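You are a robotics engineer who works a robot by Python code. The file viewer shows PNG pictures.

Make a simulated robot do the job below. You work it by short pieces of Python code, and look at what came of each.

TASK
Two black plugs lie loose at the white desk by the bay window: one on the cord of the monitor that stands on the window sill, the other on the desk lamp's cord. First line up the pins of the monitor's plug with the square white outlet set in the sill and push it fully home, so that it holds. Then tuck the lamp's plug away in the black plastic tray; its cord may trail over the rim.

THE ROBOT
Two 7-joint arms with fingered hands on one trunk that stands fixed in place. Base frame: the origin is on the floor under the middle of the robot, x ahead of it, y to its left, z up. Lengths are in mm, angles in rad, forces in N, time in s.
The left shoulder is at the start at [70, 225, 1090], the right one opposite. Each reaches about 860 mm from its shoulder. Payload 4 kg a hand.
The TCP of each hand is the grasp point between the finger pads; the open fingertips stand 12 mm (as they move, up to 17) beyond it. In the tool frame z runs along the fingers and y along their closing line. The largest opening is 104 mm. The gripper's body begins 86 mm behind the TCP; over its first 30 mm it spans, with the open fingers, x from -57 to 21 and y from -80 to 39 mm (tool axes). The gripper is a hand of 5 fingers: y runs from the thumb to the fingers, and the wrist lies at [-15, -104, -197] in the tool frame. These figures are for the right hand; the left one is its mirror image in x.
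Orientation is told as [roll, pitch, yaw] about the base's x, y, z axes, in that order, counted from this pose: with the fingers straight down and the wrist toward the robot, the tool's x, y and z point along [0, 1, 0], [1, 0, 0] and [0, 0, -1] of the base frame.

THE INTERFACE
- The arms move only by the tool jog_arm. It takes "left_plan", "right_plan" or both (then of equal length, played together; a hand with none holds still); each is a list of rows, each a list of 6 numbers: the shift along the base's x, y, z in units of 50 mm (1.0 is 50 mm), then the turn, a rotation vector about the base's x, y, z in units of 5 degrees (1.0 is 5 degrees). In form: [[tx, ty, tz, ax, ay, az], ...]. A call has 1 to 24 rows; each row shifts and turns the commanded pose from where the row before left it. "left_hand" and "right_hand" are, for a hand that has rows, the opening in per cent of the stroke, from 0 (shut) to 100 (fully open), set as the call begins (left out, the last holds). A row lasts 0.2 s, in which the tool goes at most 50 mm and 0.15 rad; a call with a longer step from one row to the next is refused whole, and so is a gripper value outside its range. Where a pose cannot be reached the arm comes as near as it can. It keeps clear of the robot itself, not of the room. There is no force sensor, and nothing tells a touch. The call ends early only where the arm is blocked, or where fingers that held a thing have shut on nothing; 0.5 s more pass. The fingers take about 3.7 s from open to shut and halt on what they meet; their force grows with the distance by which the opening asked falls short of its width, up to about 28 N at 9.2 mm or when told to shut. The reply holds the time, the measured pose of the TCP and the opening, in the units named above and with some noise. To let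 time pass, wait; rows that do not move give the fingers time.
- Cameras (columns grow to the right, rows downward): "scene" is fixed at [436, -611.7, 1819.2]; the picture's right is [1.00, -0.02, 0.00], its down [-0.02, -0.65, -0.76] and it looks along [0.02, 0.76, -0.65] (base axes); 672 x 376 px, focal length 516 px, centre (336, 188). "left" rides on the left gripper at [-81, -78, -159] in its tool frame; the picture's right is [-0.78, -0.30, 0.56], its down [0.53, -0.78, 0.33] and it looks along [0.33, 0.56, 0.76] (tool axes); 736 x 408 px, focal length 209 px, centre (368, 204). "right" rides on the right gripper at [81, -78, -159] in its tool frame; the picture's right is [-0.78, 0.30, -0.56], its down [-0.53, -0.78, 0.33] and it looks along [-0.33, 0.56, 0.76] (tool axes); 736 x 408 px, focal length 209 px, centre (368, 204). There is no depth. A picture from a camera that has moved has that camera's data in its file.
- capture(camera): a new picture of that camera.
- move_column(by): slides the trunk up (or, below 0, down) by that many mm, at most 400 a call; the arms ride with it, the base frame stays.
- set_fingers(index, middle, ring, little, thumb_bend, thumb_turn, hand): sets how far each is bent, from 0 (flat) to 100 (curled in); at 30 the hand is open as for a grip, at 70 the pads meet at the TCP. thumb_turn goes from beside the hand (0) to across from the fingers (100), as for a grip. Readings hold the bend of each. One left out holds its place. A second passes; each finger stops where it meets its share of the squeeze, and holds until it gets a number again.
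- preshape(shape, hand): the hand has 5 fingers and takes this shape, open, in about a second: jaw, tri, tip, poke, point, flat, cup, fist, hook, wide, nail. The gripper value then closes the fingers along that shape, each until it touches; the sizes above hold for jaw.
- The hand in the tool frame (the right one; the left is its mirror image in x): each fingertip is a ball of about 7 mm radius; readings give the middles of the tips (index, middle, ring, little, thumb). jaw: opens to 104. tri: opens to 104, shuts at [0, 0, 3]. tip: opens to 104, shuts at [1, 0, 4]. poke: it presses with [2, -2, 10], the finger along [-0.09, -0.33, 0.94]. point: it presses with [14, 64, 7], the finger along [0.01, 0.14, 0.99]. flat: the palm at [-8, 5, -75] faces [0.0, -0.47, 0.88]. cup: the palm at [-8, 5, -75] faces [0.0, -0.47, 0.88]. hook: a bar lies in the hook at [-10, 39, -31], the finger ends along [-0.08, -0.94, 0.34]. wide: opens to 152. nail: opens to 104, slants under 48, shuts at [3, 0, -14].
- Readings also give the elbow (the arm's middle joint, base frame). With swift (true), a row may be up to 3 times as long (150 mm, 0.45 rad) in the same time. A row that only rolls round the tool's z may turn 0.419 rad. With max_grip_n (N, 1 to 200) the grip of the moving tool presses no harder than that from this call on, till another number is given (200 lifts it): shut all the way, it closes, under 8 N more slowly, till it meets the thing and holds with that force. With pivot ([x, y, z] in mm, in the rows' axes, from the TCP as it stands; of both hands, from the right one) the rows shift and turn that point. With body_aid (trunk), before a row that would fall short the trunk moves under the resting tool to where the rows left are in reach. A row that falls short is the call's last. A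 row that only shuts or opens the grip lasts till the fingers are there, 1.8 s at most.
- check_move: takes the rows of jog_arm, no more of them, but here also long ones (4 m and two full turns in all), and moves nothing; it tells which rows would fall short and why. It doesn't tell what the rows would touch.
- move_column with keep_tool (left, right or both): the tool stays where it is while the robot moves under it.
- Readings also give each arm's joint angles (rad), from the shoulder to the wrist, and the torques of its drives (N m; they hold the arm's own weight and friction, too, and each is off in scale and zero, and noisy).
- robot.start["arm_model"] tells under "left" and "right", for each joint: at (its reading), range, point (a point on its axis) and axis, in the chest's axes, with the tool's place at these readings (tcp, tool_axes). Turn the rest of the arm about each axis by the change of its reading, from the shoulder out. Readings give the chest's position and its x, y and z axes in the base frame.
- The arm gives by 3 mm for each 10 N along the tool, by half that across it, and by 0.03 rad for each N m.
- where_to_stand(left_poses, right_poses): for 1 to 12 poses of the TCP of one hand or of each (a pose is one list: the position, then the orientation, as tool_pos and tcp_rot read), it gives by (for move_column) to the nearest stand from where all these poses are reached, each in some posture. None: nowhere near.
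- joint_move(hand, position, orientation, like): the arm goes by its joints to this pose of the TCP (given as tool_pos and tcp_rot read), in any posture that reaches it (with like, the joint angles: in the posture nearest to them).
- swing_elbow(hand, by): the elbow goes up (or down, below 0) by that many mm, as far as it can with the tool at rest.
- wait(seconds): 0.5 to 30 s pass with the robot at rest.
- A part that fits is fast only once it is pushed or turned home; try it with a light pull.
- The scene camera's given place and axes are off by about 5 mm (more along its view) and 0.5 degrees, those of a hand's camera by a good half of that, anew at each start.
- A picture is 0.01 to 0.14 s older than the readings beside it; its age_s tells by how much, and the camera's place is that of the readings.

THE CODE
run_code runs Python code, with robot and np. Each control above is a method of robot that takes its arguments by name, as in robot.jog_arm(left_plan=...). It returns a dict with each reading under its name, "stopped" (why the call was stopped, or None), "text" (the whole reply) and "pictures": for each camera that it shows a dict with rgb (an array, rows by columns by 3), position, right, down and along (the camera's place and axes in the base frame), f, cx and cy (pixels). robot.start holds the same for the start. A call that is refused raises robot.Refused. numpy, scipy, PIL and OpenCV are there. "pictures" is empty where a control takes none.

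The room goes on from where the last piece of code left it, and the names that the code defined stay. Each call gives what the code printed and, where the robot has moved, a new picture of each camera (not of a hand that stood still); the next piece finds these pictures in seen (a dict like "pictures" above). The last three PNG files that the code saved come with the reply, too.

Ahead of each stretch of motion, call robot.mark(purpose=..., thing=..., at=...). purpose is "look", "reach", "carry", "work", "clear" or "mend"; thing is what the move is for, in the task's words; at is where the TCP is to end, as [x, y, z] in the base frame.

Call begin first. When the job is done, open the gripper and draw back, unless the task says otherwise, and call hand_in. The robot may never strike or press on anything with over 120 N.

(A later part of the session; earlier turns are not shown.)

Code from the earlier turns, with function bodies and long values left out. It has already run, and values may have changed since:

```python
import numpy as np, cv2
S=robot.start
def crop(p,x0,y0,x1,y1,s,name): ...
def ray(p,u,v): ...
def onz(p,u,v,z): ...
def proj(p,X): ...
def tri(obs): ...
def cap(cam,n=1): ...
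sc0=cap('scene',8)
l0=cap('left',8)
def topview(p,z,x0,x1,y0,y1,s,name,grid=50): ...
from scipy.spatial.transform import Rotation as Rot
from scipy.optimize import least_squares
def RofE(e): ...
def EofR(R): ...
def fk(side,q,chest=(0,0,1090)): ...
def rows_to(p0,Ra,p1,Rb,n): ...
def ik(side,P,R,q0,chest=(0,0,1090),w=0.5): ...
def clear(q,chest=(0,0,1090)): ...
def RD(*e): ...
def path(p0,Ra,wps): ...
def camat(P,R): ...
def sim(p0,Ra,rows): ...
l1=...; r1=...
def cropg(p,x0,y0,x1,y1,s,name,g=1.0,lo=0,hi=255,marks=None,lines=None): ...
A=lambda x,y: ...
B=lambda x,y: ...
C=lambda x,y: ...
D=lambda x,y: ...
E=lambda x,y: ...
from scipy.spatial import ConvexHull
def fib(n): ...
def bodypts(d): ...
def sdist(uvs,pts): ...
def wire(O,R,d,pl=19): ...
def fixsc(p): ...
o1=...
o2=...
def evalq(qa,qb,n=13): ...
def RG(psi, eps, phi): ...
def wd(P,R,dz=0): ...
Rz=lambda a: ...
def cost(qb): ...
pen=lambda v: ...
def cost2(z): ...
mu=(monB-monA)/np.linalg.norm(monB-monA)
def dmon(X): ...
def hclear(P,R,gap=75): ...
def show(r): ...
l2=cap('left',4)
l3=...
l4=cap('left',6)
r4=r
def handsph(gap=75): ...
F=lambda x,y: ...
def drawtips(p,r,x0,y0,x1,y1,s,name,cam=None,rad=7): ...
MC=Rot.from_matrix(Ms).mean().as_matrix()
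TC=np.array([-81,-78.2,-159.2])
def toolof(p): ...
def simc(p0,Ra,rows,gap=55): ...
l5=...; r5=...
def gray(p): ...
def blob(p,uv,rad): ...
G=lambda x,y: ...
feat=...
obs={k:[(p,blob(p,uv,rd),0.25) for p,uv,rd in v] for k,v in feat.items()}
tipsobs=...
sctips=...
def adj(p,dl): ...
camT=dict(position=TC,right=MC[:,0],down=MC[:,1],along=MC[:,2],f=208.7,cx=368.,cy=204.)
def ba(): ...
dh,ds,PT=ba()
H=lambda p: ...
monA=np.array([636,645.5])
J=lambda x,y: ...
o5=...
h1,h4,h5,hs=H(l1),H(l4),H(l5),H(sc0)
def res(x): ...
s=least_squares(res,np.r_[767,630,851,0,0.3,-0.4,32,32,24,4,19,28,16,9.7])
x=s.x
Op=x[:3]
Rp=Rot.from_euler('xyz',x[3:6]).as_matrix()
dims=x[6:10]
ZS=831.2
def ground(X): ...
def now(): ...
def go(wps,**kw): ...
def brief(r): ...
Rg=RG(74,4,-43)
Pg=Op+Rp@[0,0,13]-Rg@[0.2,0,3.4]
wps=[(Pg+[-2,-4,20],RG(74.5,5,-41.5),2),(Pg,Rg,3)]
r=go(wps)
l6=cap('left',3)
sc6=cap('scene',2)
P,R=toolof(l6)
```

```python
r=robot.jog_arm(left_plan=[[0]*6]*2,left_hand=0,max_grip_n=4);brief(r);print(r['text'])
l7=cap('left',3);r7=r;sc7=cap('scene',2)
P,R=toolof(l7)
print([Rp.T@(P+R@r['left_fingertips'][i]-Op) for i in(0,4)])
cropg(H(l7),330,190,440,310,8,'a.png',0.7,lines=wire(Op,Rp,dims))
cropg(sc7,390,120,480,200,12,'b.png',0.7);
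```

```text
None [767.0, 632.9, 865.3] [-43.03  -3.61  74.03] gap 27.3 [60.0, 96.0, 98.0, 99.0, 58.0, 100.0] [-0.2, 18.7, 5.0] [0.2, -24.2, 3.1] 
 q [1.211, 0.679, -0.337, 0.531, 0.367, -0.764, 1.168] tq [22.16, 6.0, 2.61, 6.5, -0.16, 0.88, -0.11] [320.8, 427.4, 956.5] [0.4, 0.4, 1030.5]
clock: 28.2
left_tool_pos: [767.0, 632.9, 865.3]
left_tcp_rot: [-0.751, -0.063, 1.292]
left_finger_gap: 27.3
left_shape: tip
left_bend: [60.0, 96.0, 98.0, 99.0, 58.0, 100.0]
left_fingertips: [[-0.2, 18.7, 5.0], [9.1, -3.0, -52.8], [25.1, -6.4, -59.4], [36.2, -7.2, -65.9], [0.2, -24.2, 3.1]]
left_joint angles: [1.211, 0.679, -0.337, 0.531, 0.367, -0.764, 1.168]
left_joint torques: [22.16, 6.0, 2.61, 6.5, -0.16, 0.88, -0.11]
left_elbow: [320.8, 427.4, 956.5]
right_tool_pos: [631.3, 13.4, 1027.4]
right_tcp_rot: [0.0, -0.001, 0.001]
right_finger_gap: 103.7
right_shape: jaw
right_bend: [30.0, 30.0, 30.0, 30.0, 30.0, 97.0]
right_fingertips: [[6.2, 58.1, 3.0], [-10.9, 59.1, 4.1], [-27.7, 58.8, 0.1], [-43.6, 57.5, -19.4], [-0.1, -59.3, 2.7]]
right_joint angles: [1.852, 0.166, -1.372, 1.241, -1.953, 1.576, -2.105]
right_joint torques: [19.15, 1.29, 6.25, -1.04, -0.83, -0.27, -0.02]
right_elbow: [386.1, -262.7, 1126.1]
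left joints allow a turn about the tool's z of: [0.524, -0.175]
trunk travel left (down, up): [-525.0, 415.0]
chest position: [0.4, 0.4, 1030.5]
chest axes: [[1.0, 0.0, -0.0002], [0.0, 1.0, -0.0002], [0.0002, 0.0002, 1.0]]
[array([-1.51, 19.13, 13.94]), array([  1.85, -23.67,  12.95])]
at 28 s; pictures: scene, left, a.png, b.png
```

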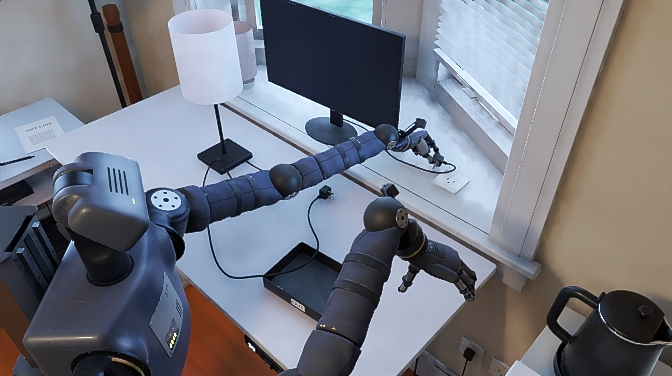

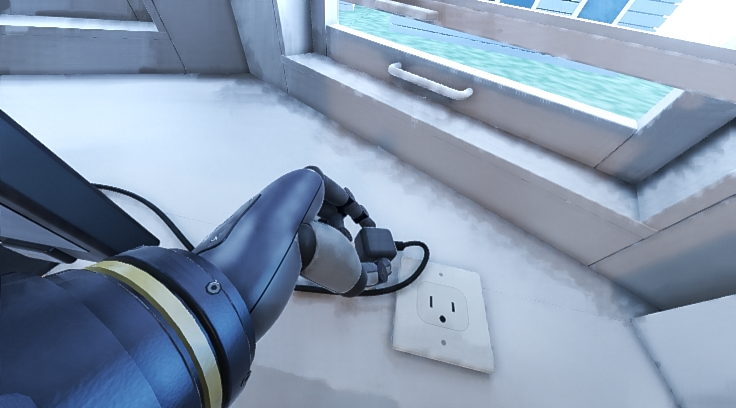

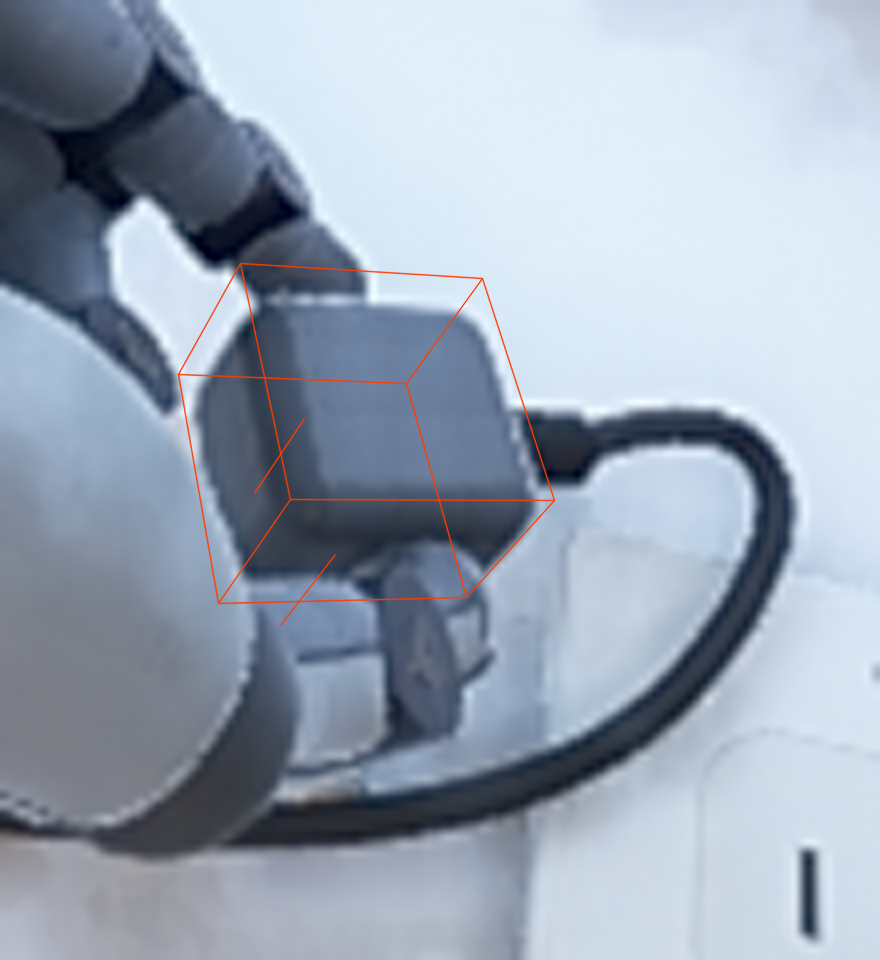

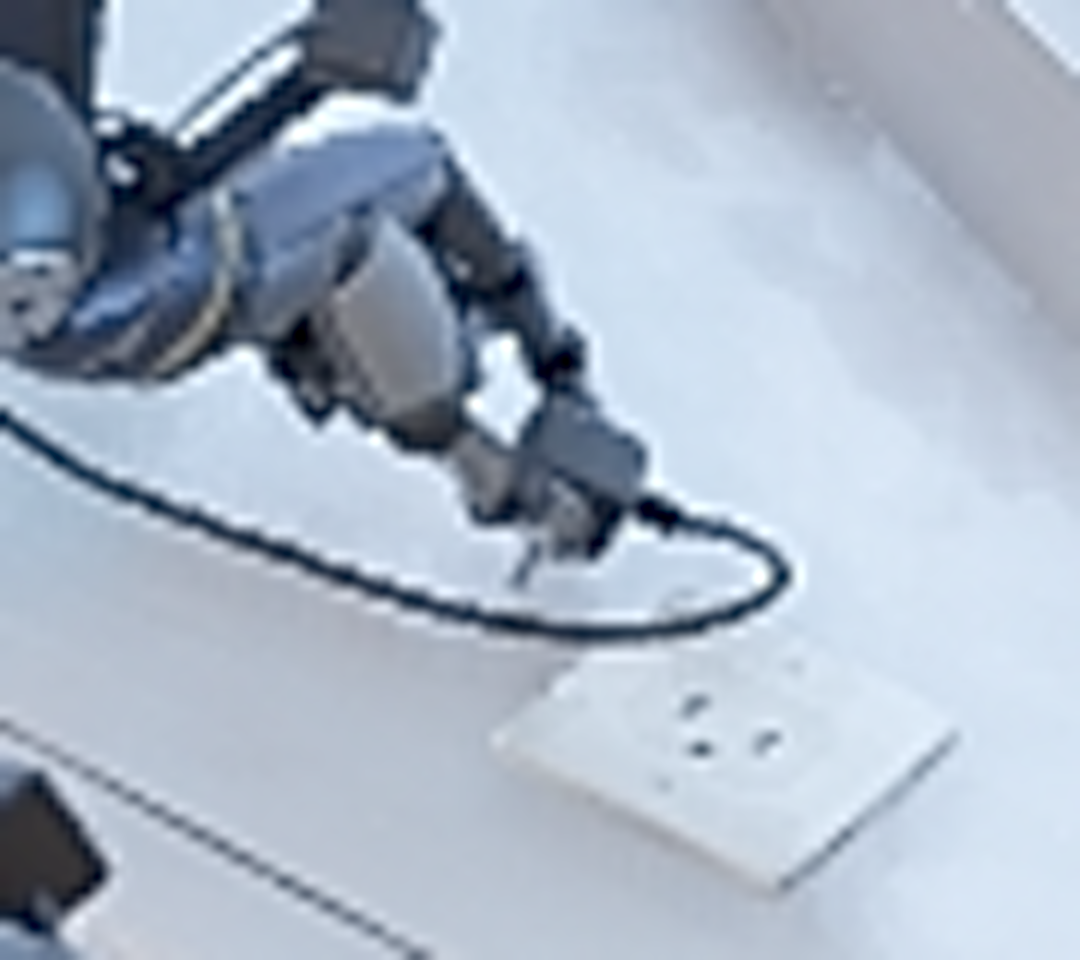

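```python
GT=np.array([0,-2.7,4.0])
P,R=toolof(l7);G0=P+R@GT;cd=np.array([np.cos(np.radians(-21)),np.sin(np.radians(-21)),0]);Z=np.array([0,0,1.])
L0=(G0[2]-ZS-2)/np.cos(np.radians(15));T0=G0-L0*(np.sin(np.radians(15))*cd+np.cos(np.radians(15))*Z);print(G0,L0,T0)
for phiE,psiE,lamE in [(-43,74,-25),(-35,74,-25),(-33,74,-22),(-32,74,-25)]:
    wps=[]
    for t in np.linspace(0,1,9)[1:]:
        lam=np.radians(15+(lamE-15)*t);L=L0-1.5-0.5*t;Rr=RG(74+(psiE-74)*t,4,-43+(phiE+43)*t)
        wps.append((T0+L*(np.sin(lam)*cd+np.cos(lam)*Z)-Rr@GT,Rr,1))
    print(phiE,wps[-1][0]);print(simc(P,R,path(P,R,wps),28).T)
```

```text
[769.29 629.69 862.4 ] 30.231281264684107 [761.99 632.49 833.2 ]
-43 [748.91 639.91 861.89]
[[ 13.5  11.6   9.9   8.5   7.4   6.7   6.4   5.4]
 [ 18.1  18.4  18.4  18.2  17.8  17.2  16.4  15.4]
 [627.  625.  624.  622.  621.  620.  618.  617. ]]
-35 [749.32 639.77 862.24]
[[ 13.1  10.7   8.6   6.6   4.8   3.2   1.8   0.7]
 [ 19.2  20.5  21.2  21.   20.6  20.   19.2  18.3]
 [628.  628.  628.  628.  628.  628.  628.  628. ]]
-33 [750.7  639.25 862.91]
[[ 13.1  10.9   8.9   7.2   5.6   4.3   3.2   2.3]
 [ 19.4  21.   21.2  21.1  20.8  20.3  19.7  18.9]
 [629.  629.  629.  630.  630.  631.  632.  633. ]]
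-32 [749.49 639.71 862.36]
[[ 12.9  10.6   8.5   6.7   5.1   3.8   2.7   1.9]
 [ 19.6  21.1  21.2  21.   20.6  20.1  19.3  18.3]
 [629.  629.  629.  630.  631.  632.  632.  633. ]]
at 28 s; pictures: none, as the robot has not moved
```

```python
def cdir(y): return np.array([np.sin(np.radians(y)),-np.cos(np.radians(y)),0])
def pose_piv(T,y,lam,phi,L=29,dpsi=5,eps=3.5,lift=0):
    Rr=RG(y+dpsi,eps,phi);l=np.radians(lam)
    return np.r_[T[0],T[1],ZS+2+lift]+L*(np.sin(l)*cdir(y)+np.cos(l)*Z)-Rr@GT,Rr
for T in [(735,600),(725,590),(715,580),(705,570)]:
  print(T,round(np.hypot(T[0]-69,T[1]-224)))
  for y,lam,phi in [(60,3,-55),(60,-25,-50),(52,-30,-35),(42,-30,-15),(32,-30,5),(25,-30,23),(35,-30,23),(45,-30,23)]:
    Pq,Rq=pose_piv(T,y,lam,phi);print('   ',y,lam,phi,hclear(Pq,Rq,28),round(wd(Pq,Rq,-59)))
```

```text
(735, 600) 765
    60 3 -55 (np.float64(14.3), np.float64(5.7)) 587
    60 -25 -50 (np.float64(5.1), np.float64(8.4)) 584
    52 -30 -35 (np.float64(-5.2), np.float64(18.0)) 607
    42 -30 -15 (np.float64(3.6), np.float64(18.1)) 635
    32 -30 5 (np.float64(34.9), np.float64(18.1)) 652
    25 -30 23 (np.float64(69.6), np.float64(18.1)) 655
    35 -30 23 (np.float64(66.3), np.float64(18.1)) 668
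    45 -30 23 (np.float64(63.0), np.float64(18.1)) 683
(725, 590) 751
    60 3 -55 (np.float64(13.9), np.float64(5.7)) 573
    60 -25 -50 (np.float64(5.4), np.float64(8.4)) 570
    52 -30 -35 (np.float64(0.5), np.float64(18.0)) 593
    42 -30 -15 (np.float64(3.8), np.float64(18.1)) 621
    32 -30 5 (np.float64(36.2), np.float64(18.1)) 638
    25 -30 23 (np.float64(65.5), np.float64(18.1)) 642
    35 -30 23 (np.float64(63.2), np.float64(18.1)) 655
    45 -30 23 (np.float64(57.1), np.float64(18.1)) 670
(715, 580) 738
    60 3 -55 (np.float64(18.3), np.float64(5.7)) 559
    60 -25 -50 (np.float64(10.9), np.float64(8.4)) 556
    52 -30 -35 (np.float64(2.0), np.float64(18.0)) 579
    42 -30 -15 (np.float64(5.9), np.float64(18.1)) 608
    32 -30 5 (np.float64(37.5), np.float64(18.1)) 625
    25 -30 23 (np.float64(63.9), np.float64(18.1)) 629
    35 -30 23 (np.float64(58.8), np.float64(18.1)) 641
    45 -30 23 (np.float64(53.8), np.float64(18.1)) 657
(705, 570) 724
    60 3 -55 (np.float64(20.8), np.float64(5.7)) 545
    60 -25 -50 (np.float64(13.0), np.float64(8.4)) 542
    52 -30 -35 (np.float64(8.0), np.float64(18.0)) 565
    42 -30 -15 (np.float64(6.9), np.float64(18.1)) 594
    32 -30 5 (np.float64(38.6), np.float64(18.1)) 611
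    25 -30 23 (np.float64(62.3), np.float64(18.1)) 616
    35 -30 23 (np.float64(56.9), np.float64(18.1)) 628
    45 -30 23 (np.float64(52.6), np.float64(18.1)) 644
at 28 s; pictures: none, as the robot has not moved
```

```python
for T in [(720,585),(710,572),(700,560),(705,550)]:
  print(T,round(np.hypot(T[0]-69,T[1]-224)))
  for y,lam,phi in [(68,8,-50),(68,-25,-50),(68,-30,-35),(62,-30,-15),(50,-30,5),(35,-30,23),(20,-30,23)]:
    Pq,Rq=pose_piv(T,y,lam,phi);a,b=hclear(Pq,Rq,28);print('   ',y,lam,phi,a,b,round(wd(Pq,Rq,-59)))
```

```text
(720, 585) 744
    68 8 -50 23.5 10.8 559
    68 -25 -50 12.2 8.4 550
    68 -30 -35 9.7 18.0 568
    62 -30 -15 7.8 18.1 606
    50 -30 5 35.0 18.1 639
    35 -30 23 60.7 18.1 648
    20 -30 23 65.9 18.1 631
(710, 572) 729
    68 8 -50 27.1 10.8 544
    68 -25 -50 18.2 8.4 535
    68 -30 -35 16.5 18.0 552
    62 -30 -15 10.8 18.1 591
    50 -30 5 33.7 18.1 625
    35 -30 23 59.3 18.1 634
    20 -30 23 66.5 18.1 616
(700, 560) 715
    68 8 -50 34.2 10.8 529
    68 -25 -50 28.3 8.4 520
    68 -30 -35 27.2 18.0 538
    62 -30 -15 17.0 18.1 577
    50 -30 5 33.8 18.1 611
    35 -30 23 59.4 18.1 620
    20 -30 23 67.0 18.1 602
(705, 550) 715
    68 8 -50 44.6 10.8 528
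    68 -25 -50 37.4 8.4 519
    68 -30 -35 36.2 18.0 537
    62 -30 -15 26.4 18.1 577
    50 -30 5 44.2 18.1 611
    35 -30 23 69.2 18.1 621
    20 -30 23 77.4 18.1 603
at 28 s; pictures: none, as the robot has not moved
```

```python
Tn=np.array([702,558.])
P,R=now();Pq,Rq=pose_piv(Tn,66,8,-50,L=30.2,lift=8)
wps=[(P+[-2,-9,10],RG(74,4,-44),2),(P*.4+Pq*.6+[0,0,9],RG(72,3.7,-47),3),(Pq,Rq,3)]
print(simc(P,R,path(P,R,wps),28).T)
robot.mark(purpose='carry',thing="monitor's plug",at=list(Pq))
r=go(wps);brief(r)
def rel(p,O,Rw):
    P,R=toolof(p);return R.T@(O-P),R.T@Rw
Oh,Rh=rel(l7,Op+Rp@[0,-2,0],Rp)
def look(r,box=(320,170,480,330),s=6,sbox=(360,120,480,210)):
    global lp,sp
    lp=cap('left',3);sp=cap('scene',3);P,R=toolof(lp);print('tool',P,np.degrees(EofR(R)))
    W=wire(P+R@Oh,R@Rh,dims)
    cropg(H(lp),*box,s,'a.png',0.7,lines=W,marks=[PT[k] for k in('sL','sR','ea')]);cropg(H(sp),*sbox,9,'b.png',0.7,lines=W[-2:])
    return lp,sp
l8,s8=look(r);r8=r
```

```text
[[ 13.9  13.8  13.3  11.9  16.1  18.4  23.3  31.1]
 [ 23.4  28.   28.3  28.5  28.8  25.9  22.9  20. ]
 [625.  620.  603.  586.  569.  556.  543.  531. ]]
None [703.1, 560.2, 873.9] [-49.9   -3.95  71.05] gap 27.2 [60.0, 99.0, 100.0, 100.0, 58.0, 100.0] [-0.2, 18.7, 5.0] [0.2, -24.2, 3.1] 
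 q [0.698, 0.873, -0.211, 1.333, 0.417, -0.965, 1.525] tq [17.36, 12.43, 6.57, 5.04, -0.16, 1.09, -0.1] [223.1, 475.8, 876.6] [0.3, 0.6, 1030.3]
tool [702.01 559.05 874.16] [-49.94  -3.91  71.06]
at 30 s; pictures: scene, left, a.png, b.png
```

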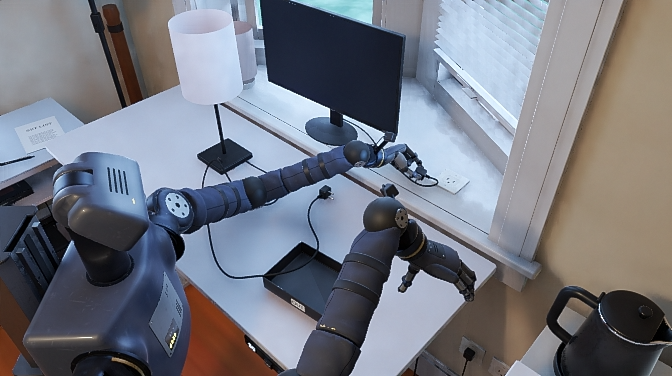

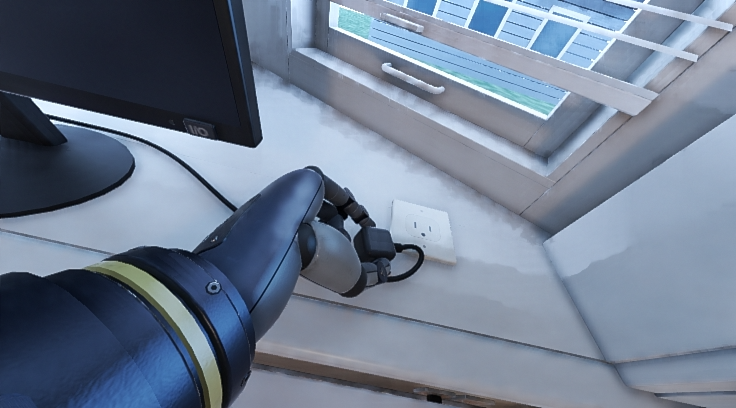

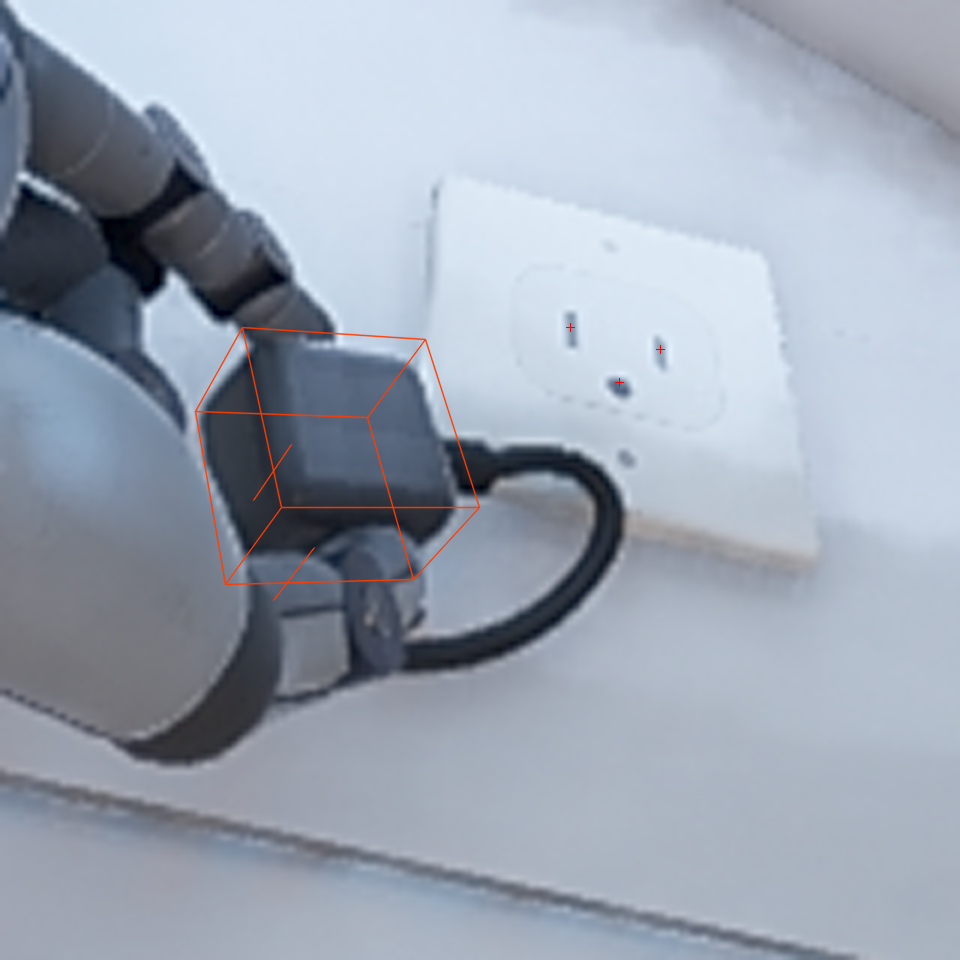

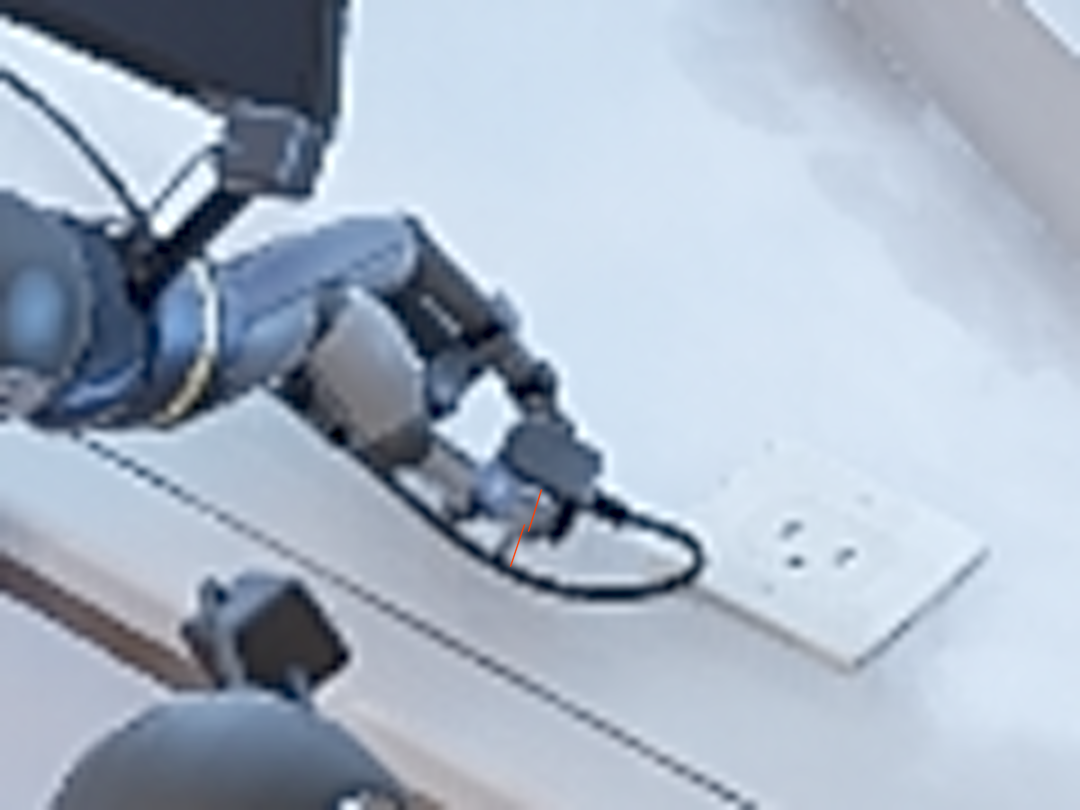

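```python
from scipy.ndimage import map_coordinates as mc
def samp(g,uv): return mc(g,[uv[...,1]-.5,uv[...,0]-.5],order=1,mode='nearest')
REL=[29.5,14.0,3.9]
def relpts(rl=None):
    rl=REL if rl is None else rl;a=np.linspace(0,2*np.pi,24,endpoint=False)
    return np.array([[xx,rl[2]*np.cos(t),rl[1]+rl[2]*np.sin(t)] for xx in(12,rl[0]) for t in a])
def edges(p,W,other=None,rng=3,step=1.0,bright=135,dark=125):
    g=gray(p);uv=proj(p,W);h=ConvexHull(uv);V=uv[h.vertices];V2=np.r_[V,V[:1]]
    sl=np.r_[0,np.cumsum(np.linalg.norm(np.diff(V2,axis=0),axis=1))];out=[]
    ts=np.arange(-rng-1.5,rng+2.5,.1)
    for s_ in np.arange(0,sl[-1],step):
        i=np.searchsorted(sl,s_,side='right')-1;d=V2[i+1]-V2[i];q=V2[i]+d*(s_-sl[i])/(sl[i+1]-sl[i]);n=np.array([d[1],-d[0]])/np.linalg.norm(d)
        if other is not None and any(sdist(proj(p,o),q[None])[0]<1.5 for o in other): continue
        v=samp(g,q+ts[:,None]*n);gr=v[10:]-v[:-10];gr[:8]=0;gr[-16:]=0;k=np.argmax(gr)+5
        if gr.max()<35: continue
        lo=v[max(k-18,0):k-8].mean();hi=v[k+8:k+20].mean()
        if v[k+8:k+20].min()<bright or lo>dark: continue
        seg=v[k-6:k+7];j=np.interp((lo+hi)/2,np.maximum.accumulate(seg),ts[k-6:k+7]);out.append(q+n*j)
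    return np.array(out).reshape(-1,2)
CORD=np.array([[xx,yy,14+zz] for xx in(28.5,40) for yy in(-5,5) for zz in(-5,5)])
def getedges(p,O,R,rng):
    Wb=bodypts(dims)@R.T+O;Wr=relpts()@R.T+O
    pins=[np.array([[a,s*9.6+b,zz] for a in(-1.5,1.5) for b in(-1.5,1.5) for zz in(0,-19)])@R.T+O for s in(-1,1)]
    k=.4 if p['f']>500 else 1
    return edges(p,Wb,[Wr]+pins,max(1,rng*k)),(edges(p,Wr,[Wb,CORD@R.T+O],rng) if p['f']<500 else np.zeros((0,2)))
# refine the shape on the views of the standing plug
views=[H(l1),H(l5),H(l6),H(l3),H(l2),H(sc0)];EE=[getedges(p,Op,Rp,1.5) for p in views];print([(len(a),len(b)) for a,b in EE])
def res(x):
    O=x[:3];R=Rot.from_euler('xyz',x[3:6]).as_matrix();Wb=bodypts(x[6:10])@R.T+O;Wr=relpts([29.5,x[10],x[11]])@R.T+O;out=[]
    for p,(a,b) in zip(views,EE):
        out.append(sdist(proj(p,Wb),a)/.3)
        if len(b):out.append(sdist(proj(p,Wr),b)/.3)
    t1=O+R@[0,-9.6,-x[12]];t2=O+R@[0,9.6,-x[12]]
    out+=[(proj(h1,t1)-E(650,882))/.3,(proj(h1,t2)-E(537,778))/.3,[(t1[2]-t2[2])/.1]]
    return np.concatenate(out)
s=least_squares(res,np.r_[Op,Rot.from_matrix(Rp).as_euler('xyz'),dims,14,3.9,18.6],loss='soft_l1');x=s.x;print(x[:3],np.degrees(x[3:6]),x[6:],np.std(s.fun))
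dims=x[6:10];REL=[29.5,x[10],x[11]];PL=x[12]
def track(ps,r,Oh,Rh,rngs=(5,3,2,1.5),extra=(),verbose=True,hold=True):
    P,R=toolof(ps[0]);ps=[H(p) for p in ps];ti,tt=np.array(r['left_fingertips'][0]),np.array(r['left_fingertips'][4])
    for rng in rngs:
        EE=[getedges(p,P+R@Oh,R@Rh,rng) for p in ps]
        def f(x):
            o=Oh+x[:3];rh=Rh@Rot.from_rotvec(x[3:]).as_matrix();O=P+R@o;Rw=R@rh
            Wb=bodypts(dims)@Rw.T+O;Wr=relpts()@Rw.T+O;out=[x[:3]/6,x[3:]/.3]
            if hold: out.append([((rh.T@((ti+tt)/2-o))[1]+0.8)/.5])
            for p,(a,b) in zip(ps,EE):
                if len(a):out.append(sdist(proj(p,Wb),a)/.4)
                if len(b):out.append(sdist(proj(p,Wr),b)/.4)
            for i,X,uv,sg in extra: out.append((proj(ps[i],O+Rw@X)-uv)/sg)
            return np.concatenate(out)
        s=least_squares(f,np.zeros(6),loss='cauchy' if rng<3 else 'soft_l1',x_scale=[1,1,1,.03,.03,.03]);Oh=Oh+s.x[:3];Rh=Rh@Rot.from_rotvec(s.x[3:]).as_matrix()
    if verbose:
        sd=np.sqrt(np.diag(np.linalg.inv(s.jac.T@s.jac)))
        print('n',[(len(a),len(b)) for a,b in EE],'rms',round(np.sqrt(np.median(s.fun**2)),2),'sd',sd[:3],np.degrees(sd[3:]))
        print('plug O',P+R@Oh,'side,lean,yaw',np.degrees(Rot.from_matrix(R@Rh).as_euler('xyz')),'pin tips',P+R@(Oh+Rh@[0,0,-PL]),'index,thumb in plug',Rh.T@(ti-Oh),Rh.T@(tt-Oh),'rel tilt',round(np.degrees(np.arctan2(-Rh[2,0],-Rh[2,2])),1))
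    return Oh,Rh
def sil(p,O,R,box,s,name,g=0.7):
    Lns=[]
    for W in (bodypts(dims),relpts()):
        W=W@R.T+O;v=ConvexHull(proj(p,W)).vertices;Lns+=[(W[v[i-1]],W[v[i]]) for i in range(len(v))]
    cropg(p,*box,s,name,g,lines=Lns+wire(O,R,dims,PL)[-2:],marks=[PT[k] for k in('sL','sR','ea')])
Oh7,Rh7=track([l7,sc7],r7,Oh,Rh)
Oh,Rh=track([l8,s8],r8,Oh7,Rh7)
P,R=toolof(l8);sil(H(l8),P+R@Oh,R@Rh,(335,205,435,295),10,'a.png');sil(H(s8),P+R@Oh,R@Rh,(395,150,455,200),16,'b.png')
cs=np.array([[360+a/9,120+b/9] for a,b in [(625,515),(670,530),(697,555),(690,578),(650,592),(600,595),(550,587),(500,563),(450,528),(400,485)]])
for a,b in [(560,457),(612,520),(580,590),(500,640),(420,655)]:
    zs=np.arange(825,880,.5);U=np.array([proj(H(s8),onz(H(l8),320+a/6,170+b/6,z)) for z in zs])
    cc=np.concatenate([np.linspace(cs[i],cs[i+1],20) for i in range(len(cs)-1)]);d=np.linalg.norm(U[:,None]-cc,axis=2).min(1)
    print([onz(H(l8),320+a/6,170+b/6,zs[i]) for i in range(1,len(zs)-1) if d[i]<d[i-1] and d[i]<=d[i+1] and d[i]<1])
print([onz(H(s8),*c,834)[:2] for c in cs[5:]])
```

```text
[(54, 5), (57, 5), (97, 2), (34, 0), (9, 0), (31, 0)]
[766.45 633.   848.71] [ -0.29  15.81 -21.79] [32.86 31.03 24.87  5.78 14.67  4.34 17.95] 0.9914184135423785
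n [(76, 3), (21, 0)] rms 0.51 sd [0.32 0.44 0.69] [1.48 1.18 1.12]
plug O [764.16 629.41 850.25] side,lean,yaw [ -7.94  22.17 -20.02] pin tips [757.01 629.38 833.79] index,thumb in plug [-1.12 21.33 16.57] [  0.8  -21.02   9.76] rel tilt -66.0
n [(38, 1), (22, 0)] rms 0.22 sd [0.32 0.74 0.95] [2.31 1.98 1.23]
plug O [700.93 558.57 856.64] side,lean,yaw [  3.38  14.46 -26.81] pin tips [697.41 561.53 839.3 ] index,thumb in plug [-1.91 21.04 14.54] [  2.63 -21.63  16.15] rel tilt -63.6
[array([754.07, 540.76, 851.  ]), array([752.84, 540.4 , 852.5 ]), array([751.2 , 539.92, 854.5 ]), array([749.98, 539.56, 856.  ]), array([748.34, 539.09, 858.  ]), array([747.11, 538.73, 859.5 ]), array([745.47, 538.25, 861.5 ]), array([744.24, 537.89, 863.  ])]
[array([749.1 , 525.55, 856.  ])]
[array([736.52, 519.94, 852.5 ])]
[array([719.46, 521.47, 850.  ])]
[array([707.11, 527.17, 848.  ])]
[array([724.29, 540.15]), array([708.67, 544.65]), array([694.13, 557.28]), array([680.17, 575.75]), array([666.48, 598.78])]
at 30 s; pictures: a.png, b.png
```

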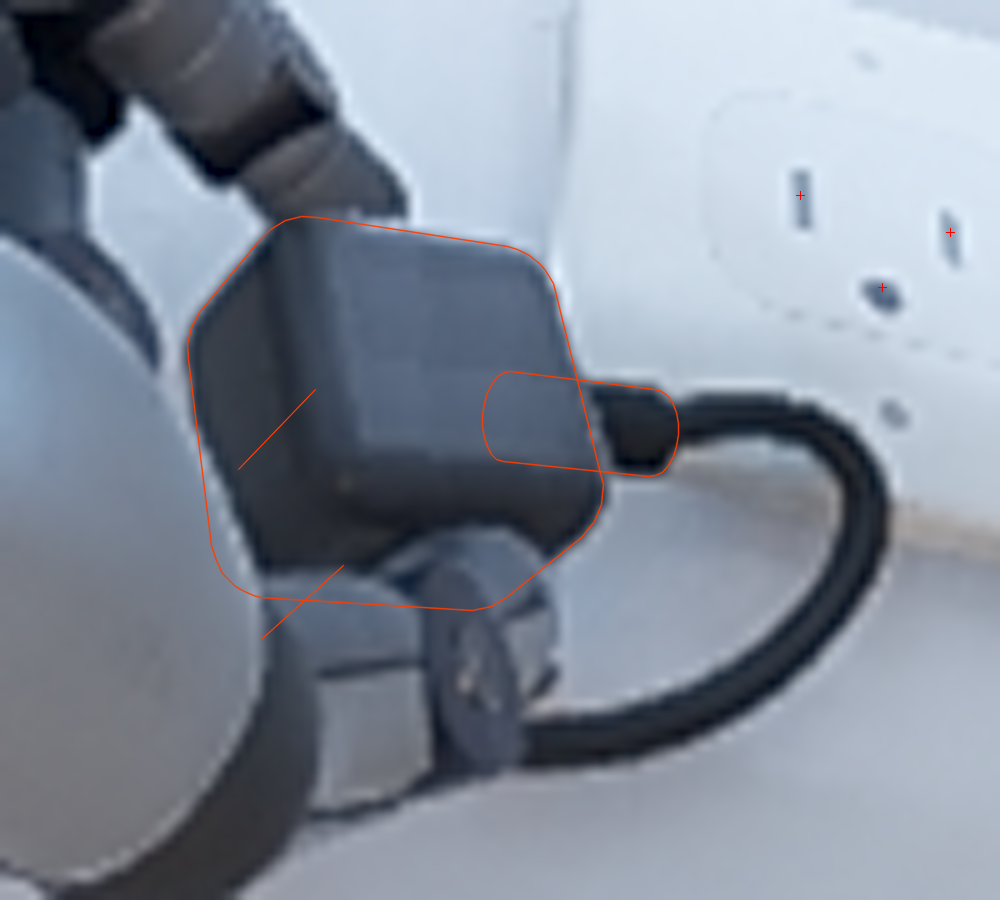

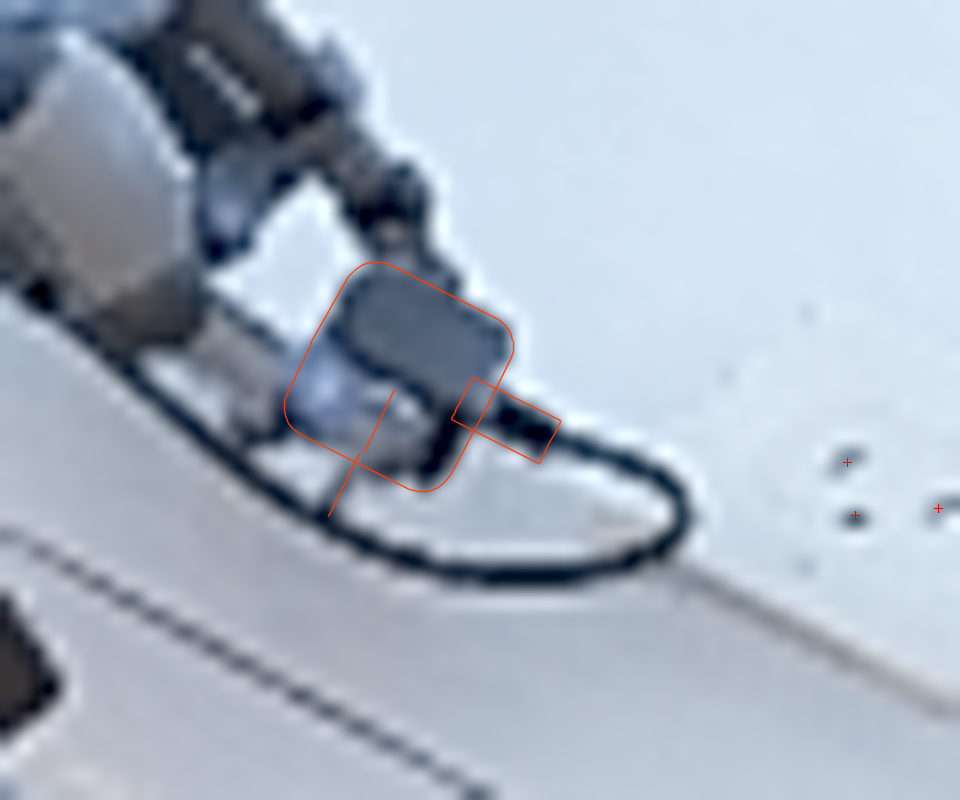

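```python
Tn=np.array([697.5,561.])
P,R=now()
wps=[pose_piv(Tn,64,15,-50,L=29.3,dpsi=6)+(2,)]
for lam,phi,L in [(9,-48,29),(2,-45,28.9),(-5,-42,28.8),(-12,-38,28.7),(-18,-34,28.6),(-23,-30,28.6),(-27,-25,28.6)]:
    wps.append(pose_piv(Tn,64,lam,phi,L=L,dpsi=5,eps=2.5)+(1,))
print(simc(P,R,path(P,R,wps),28).T);print(wps[0][0]-P)
robot.mark(purpose='work',thing="monitor's plug",at=list(wps[-1][0]))
r=go(wps);brief(r)
def look(r,guess=None,box=(325,190,455,310),sbox=(385,135,470,205)):
    global lp,sp,Oh,Rh
    lp=cap('left',3);sp=cap('scene',3);P,R=toolof(lp);print('tool',P,np.degrees(EofR(R)))
    if guess is not None:
        g=Rh.T@(GT-Oh);Rh=R.T@Rot.from_euler('xyz',guess,degrees=True).as_matrix();Oh=GT-Rh@g
    Oh,Rh=track([lp,sp],r,Oh,Rh)
    sil(H(lp),P+R@Oh,R@Rh,box,8,'a.png');sil(H(sp),P+R@Oh,R@Rh,sbox,12,'b.png')
    return lp,sp
l9,s9=look(r,(0,-27,-26));r9=r
```

```text
[[ 32.7  33.1  30.2  27.7  25.4  23.4  22.3  21.9  19.6]
 [ 15.5  10.4  12.4  15.9  19.   21.2  20.4  19.5  18.7]
 [530.  532.  535.  536.  538.  541.  545.  550.  558. ]]
[ 0.29  2.06 -9.93]
None [686.8, 569.1, 862.2] [-24.87  -2.35  68.98] gap 27.3 [60.0, 99.0, 100.0, 100.0, 58.0, 100.0] [-0.2, 18.7, 5.0] [-1.0, -23.4, 3.8] 
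 q [0.986, 0.84, -0.412, 1.143, 0.422, -1.316, 1.234] tq [17.77, 8.82, 4.7, 3.54, -0.33, 0.19, -0.21] [269.9, 465.2, 920.1] [0.1, 0.2, 1030.3]
tool [687.12 570.57 861.63] [-24.84  -2.53  69.01]
n [(31, 0), (11, 0)] rms 0.27 sd [1.13 1.26 1.96] [2.07 2.54 1.59]
plug O [694.3  561.1  856.95] side,lean,yaw [ 26.77 -47.46 -52.57] pin tips [707.89 556.64 846.12] index,thumb in plug [-12.62  22.38   5.87] [  2.09 -17.07   7.08] rel tilt 26.5
at 33 s; pictures: scene, left, a.png, b.png
```

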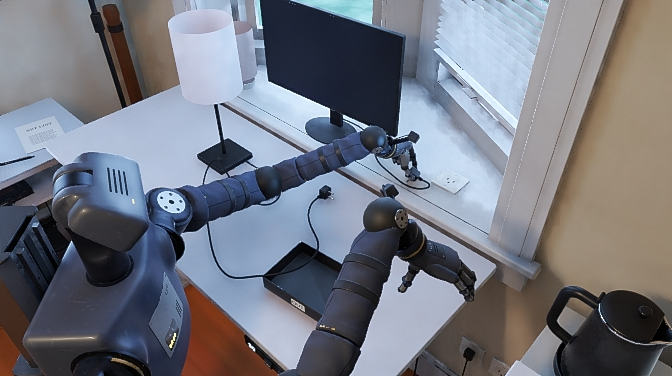

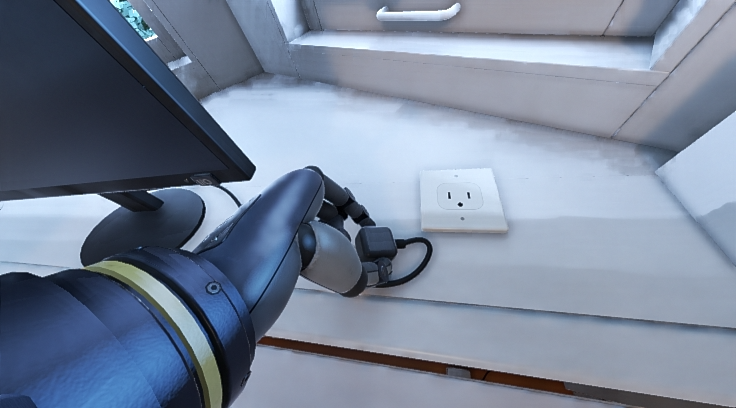

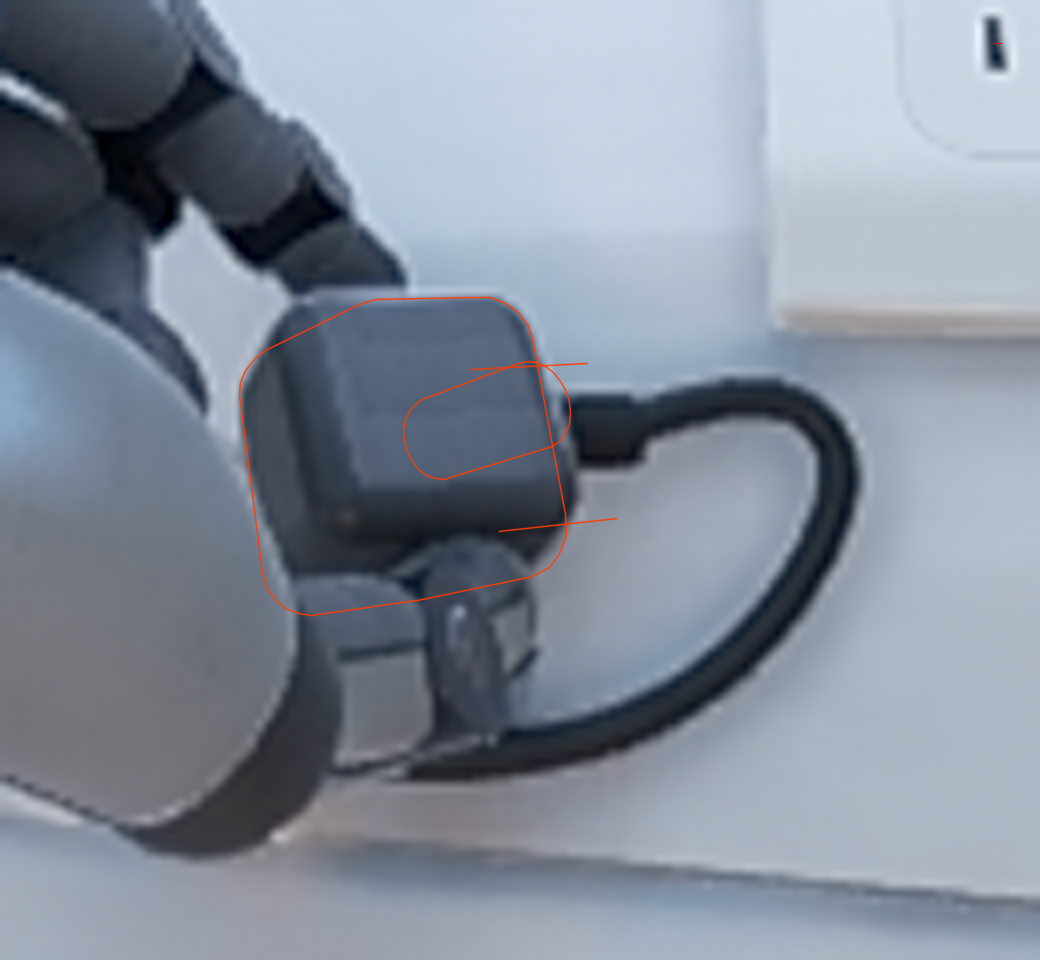

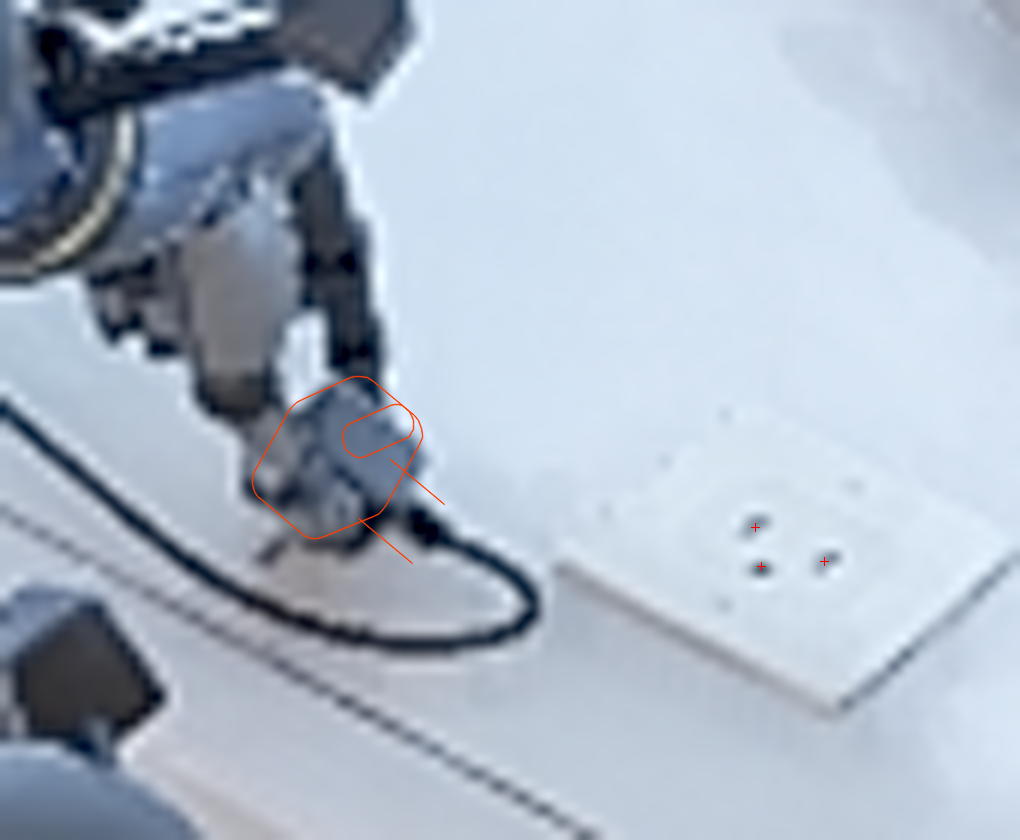

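```python
Oh,Rh=track([l8,s8],r8,Oh7,Rh7)
Oh,Rh=track([l9,s9],r9,Oh,Rh,extra=[(1,[0,-9.6,-PL],(385+262/12,135+558/12),.3)])
P,R=toolof(l9);sil(H(l9),P+R@Oh,R@Rh,(335,205,435,295),10,'a.png');sil(H(s9),P+R@Oh,R@Rh,(395,150,455,200),16,'b.png')
cropg(s9,100,50,500,250,3,'c.png');
for y,lam,phi,lift in [(64,0,-58,1),(64,-10,-68,1),(64,-20,-78,1),(64,-15,-73,1)]:
    Pq,Rq=pose_piv(Tn,y,lam,phi,L=30.5,lift=lift);Sp=handsph(28);W=Sp[:,:3]@Rq.T+Pq;i=np.argsort(W[:,2]-Sp[:,3])[:4];print(lam,phi,hclear(Pq,Rq,28),Sp[i],W[i])
```

```text
n [(38, 1), (22, 0)] rms 0.22 sd [0.32 0.74 0.95] [2.31 1.98 1.23]
plug O [700.93 558.57 856.64] side,lean,yaw [  3.38  14.46 -26.81] pin tips [697.41 561.53 839.3 ] index,thumb in plug [-1.91 21.04 14.54] [  2.63 -21.63  16.15] rel tilt -63.6
n [(41, 4), (15, 0)] rms 0.15 sd [0.47 0.9  0.94] [2.58 1.71 0.74]
plug O [681.92 570.46 846.9 ] side,lean,yaw [  2.25  28.57 -25.48] pin tips [674.48 574.78 831.15] index,thumb in plug [-0.53 21.81 11.51] [  2.76 -20.08  14.45] rel tilt -53.1
0 -58 (np.float64(27.3), np.float64(5.1)) [[ 47.   22.  -37.   11. ]
 [ 41.5   2.  -43.   10. ]
 [ 28.   22.  -37.   11. ]
 [ 47.   32.  -72.   13. ]] [[651.02 606.44 848.11]
 [641.66 588.13 854.72]
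 [660.07 601.91 864.19]
 [626.48 625.33 867.23]]
-10 -68 (np.float64(30.4), np.float64(-5.4)) [[ 47.   22.  -37.   11. ]
 [ 41.5   2.  -43.   10. ]
 [ 47.   32.  -72.   13. ]
 [ 38.   20.  -82.   20. ]] [[650.27 607.88 837.58]
 [639.68 590.08 843.69]
 [623.26 628.08 851.28]
 [613.19 618.32 862.61]]
-20 -78 (np.float64(38.3), np.float64(-16.0)) [[ 47.   22.  -37.   11. ]
 [ 47.   32.  -72.   13. ]
 [ 41.5   2.  -43.   10. ]
 [ 38.   20.  -82.   20. ]] [[651.22 608.6  826.99]
 [622.67 629.77 834.86]
 [639.5  591.28 832.38]
 [610.76 620.8  844.99]]
-15 -73 (np.float64(33.5), np.float64(-10.7)) [[ 47.   22.  -37.   11. ]
 [ 41.5   2.  -43.   10. ]
 [ 47.   32.  -72.   13. ]
 [ 38.   20.  -82.   20. ]] [[650.53 608.33 832.27]
 [639.37 590.77 838.05]
 [622.63 629.06 843.1 ]
 [611.62 619.71 853.87]]
at 33 s; pictures: a.png, b.png, c.png
```

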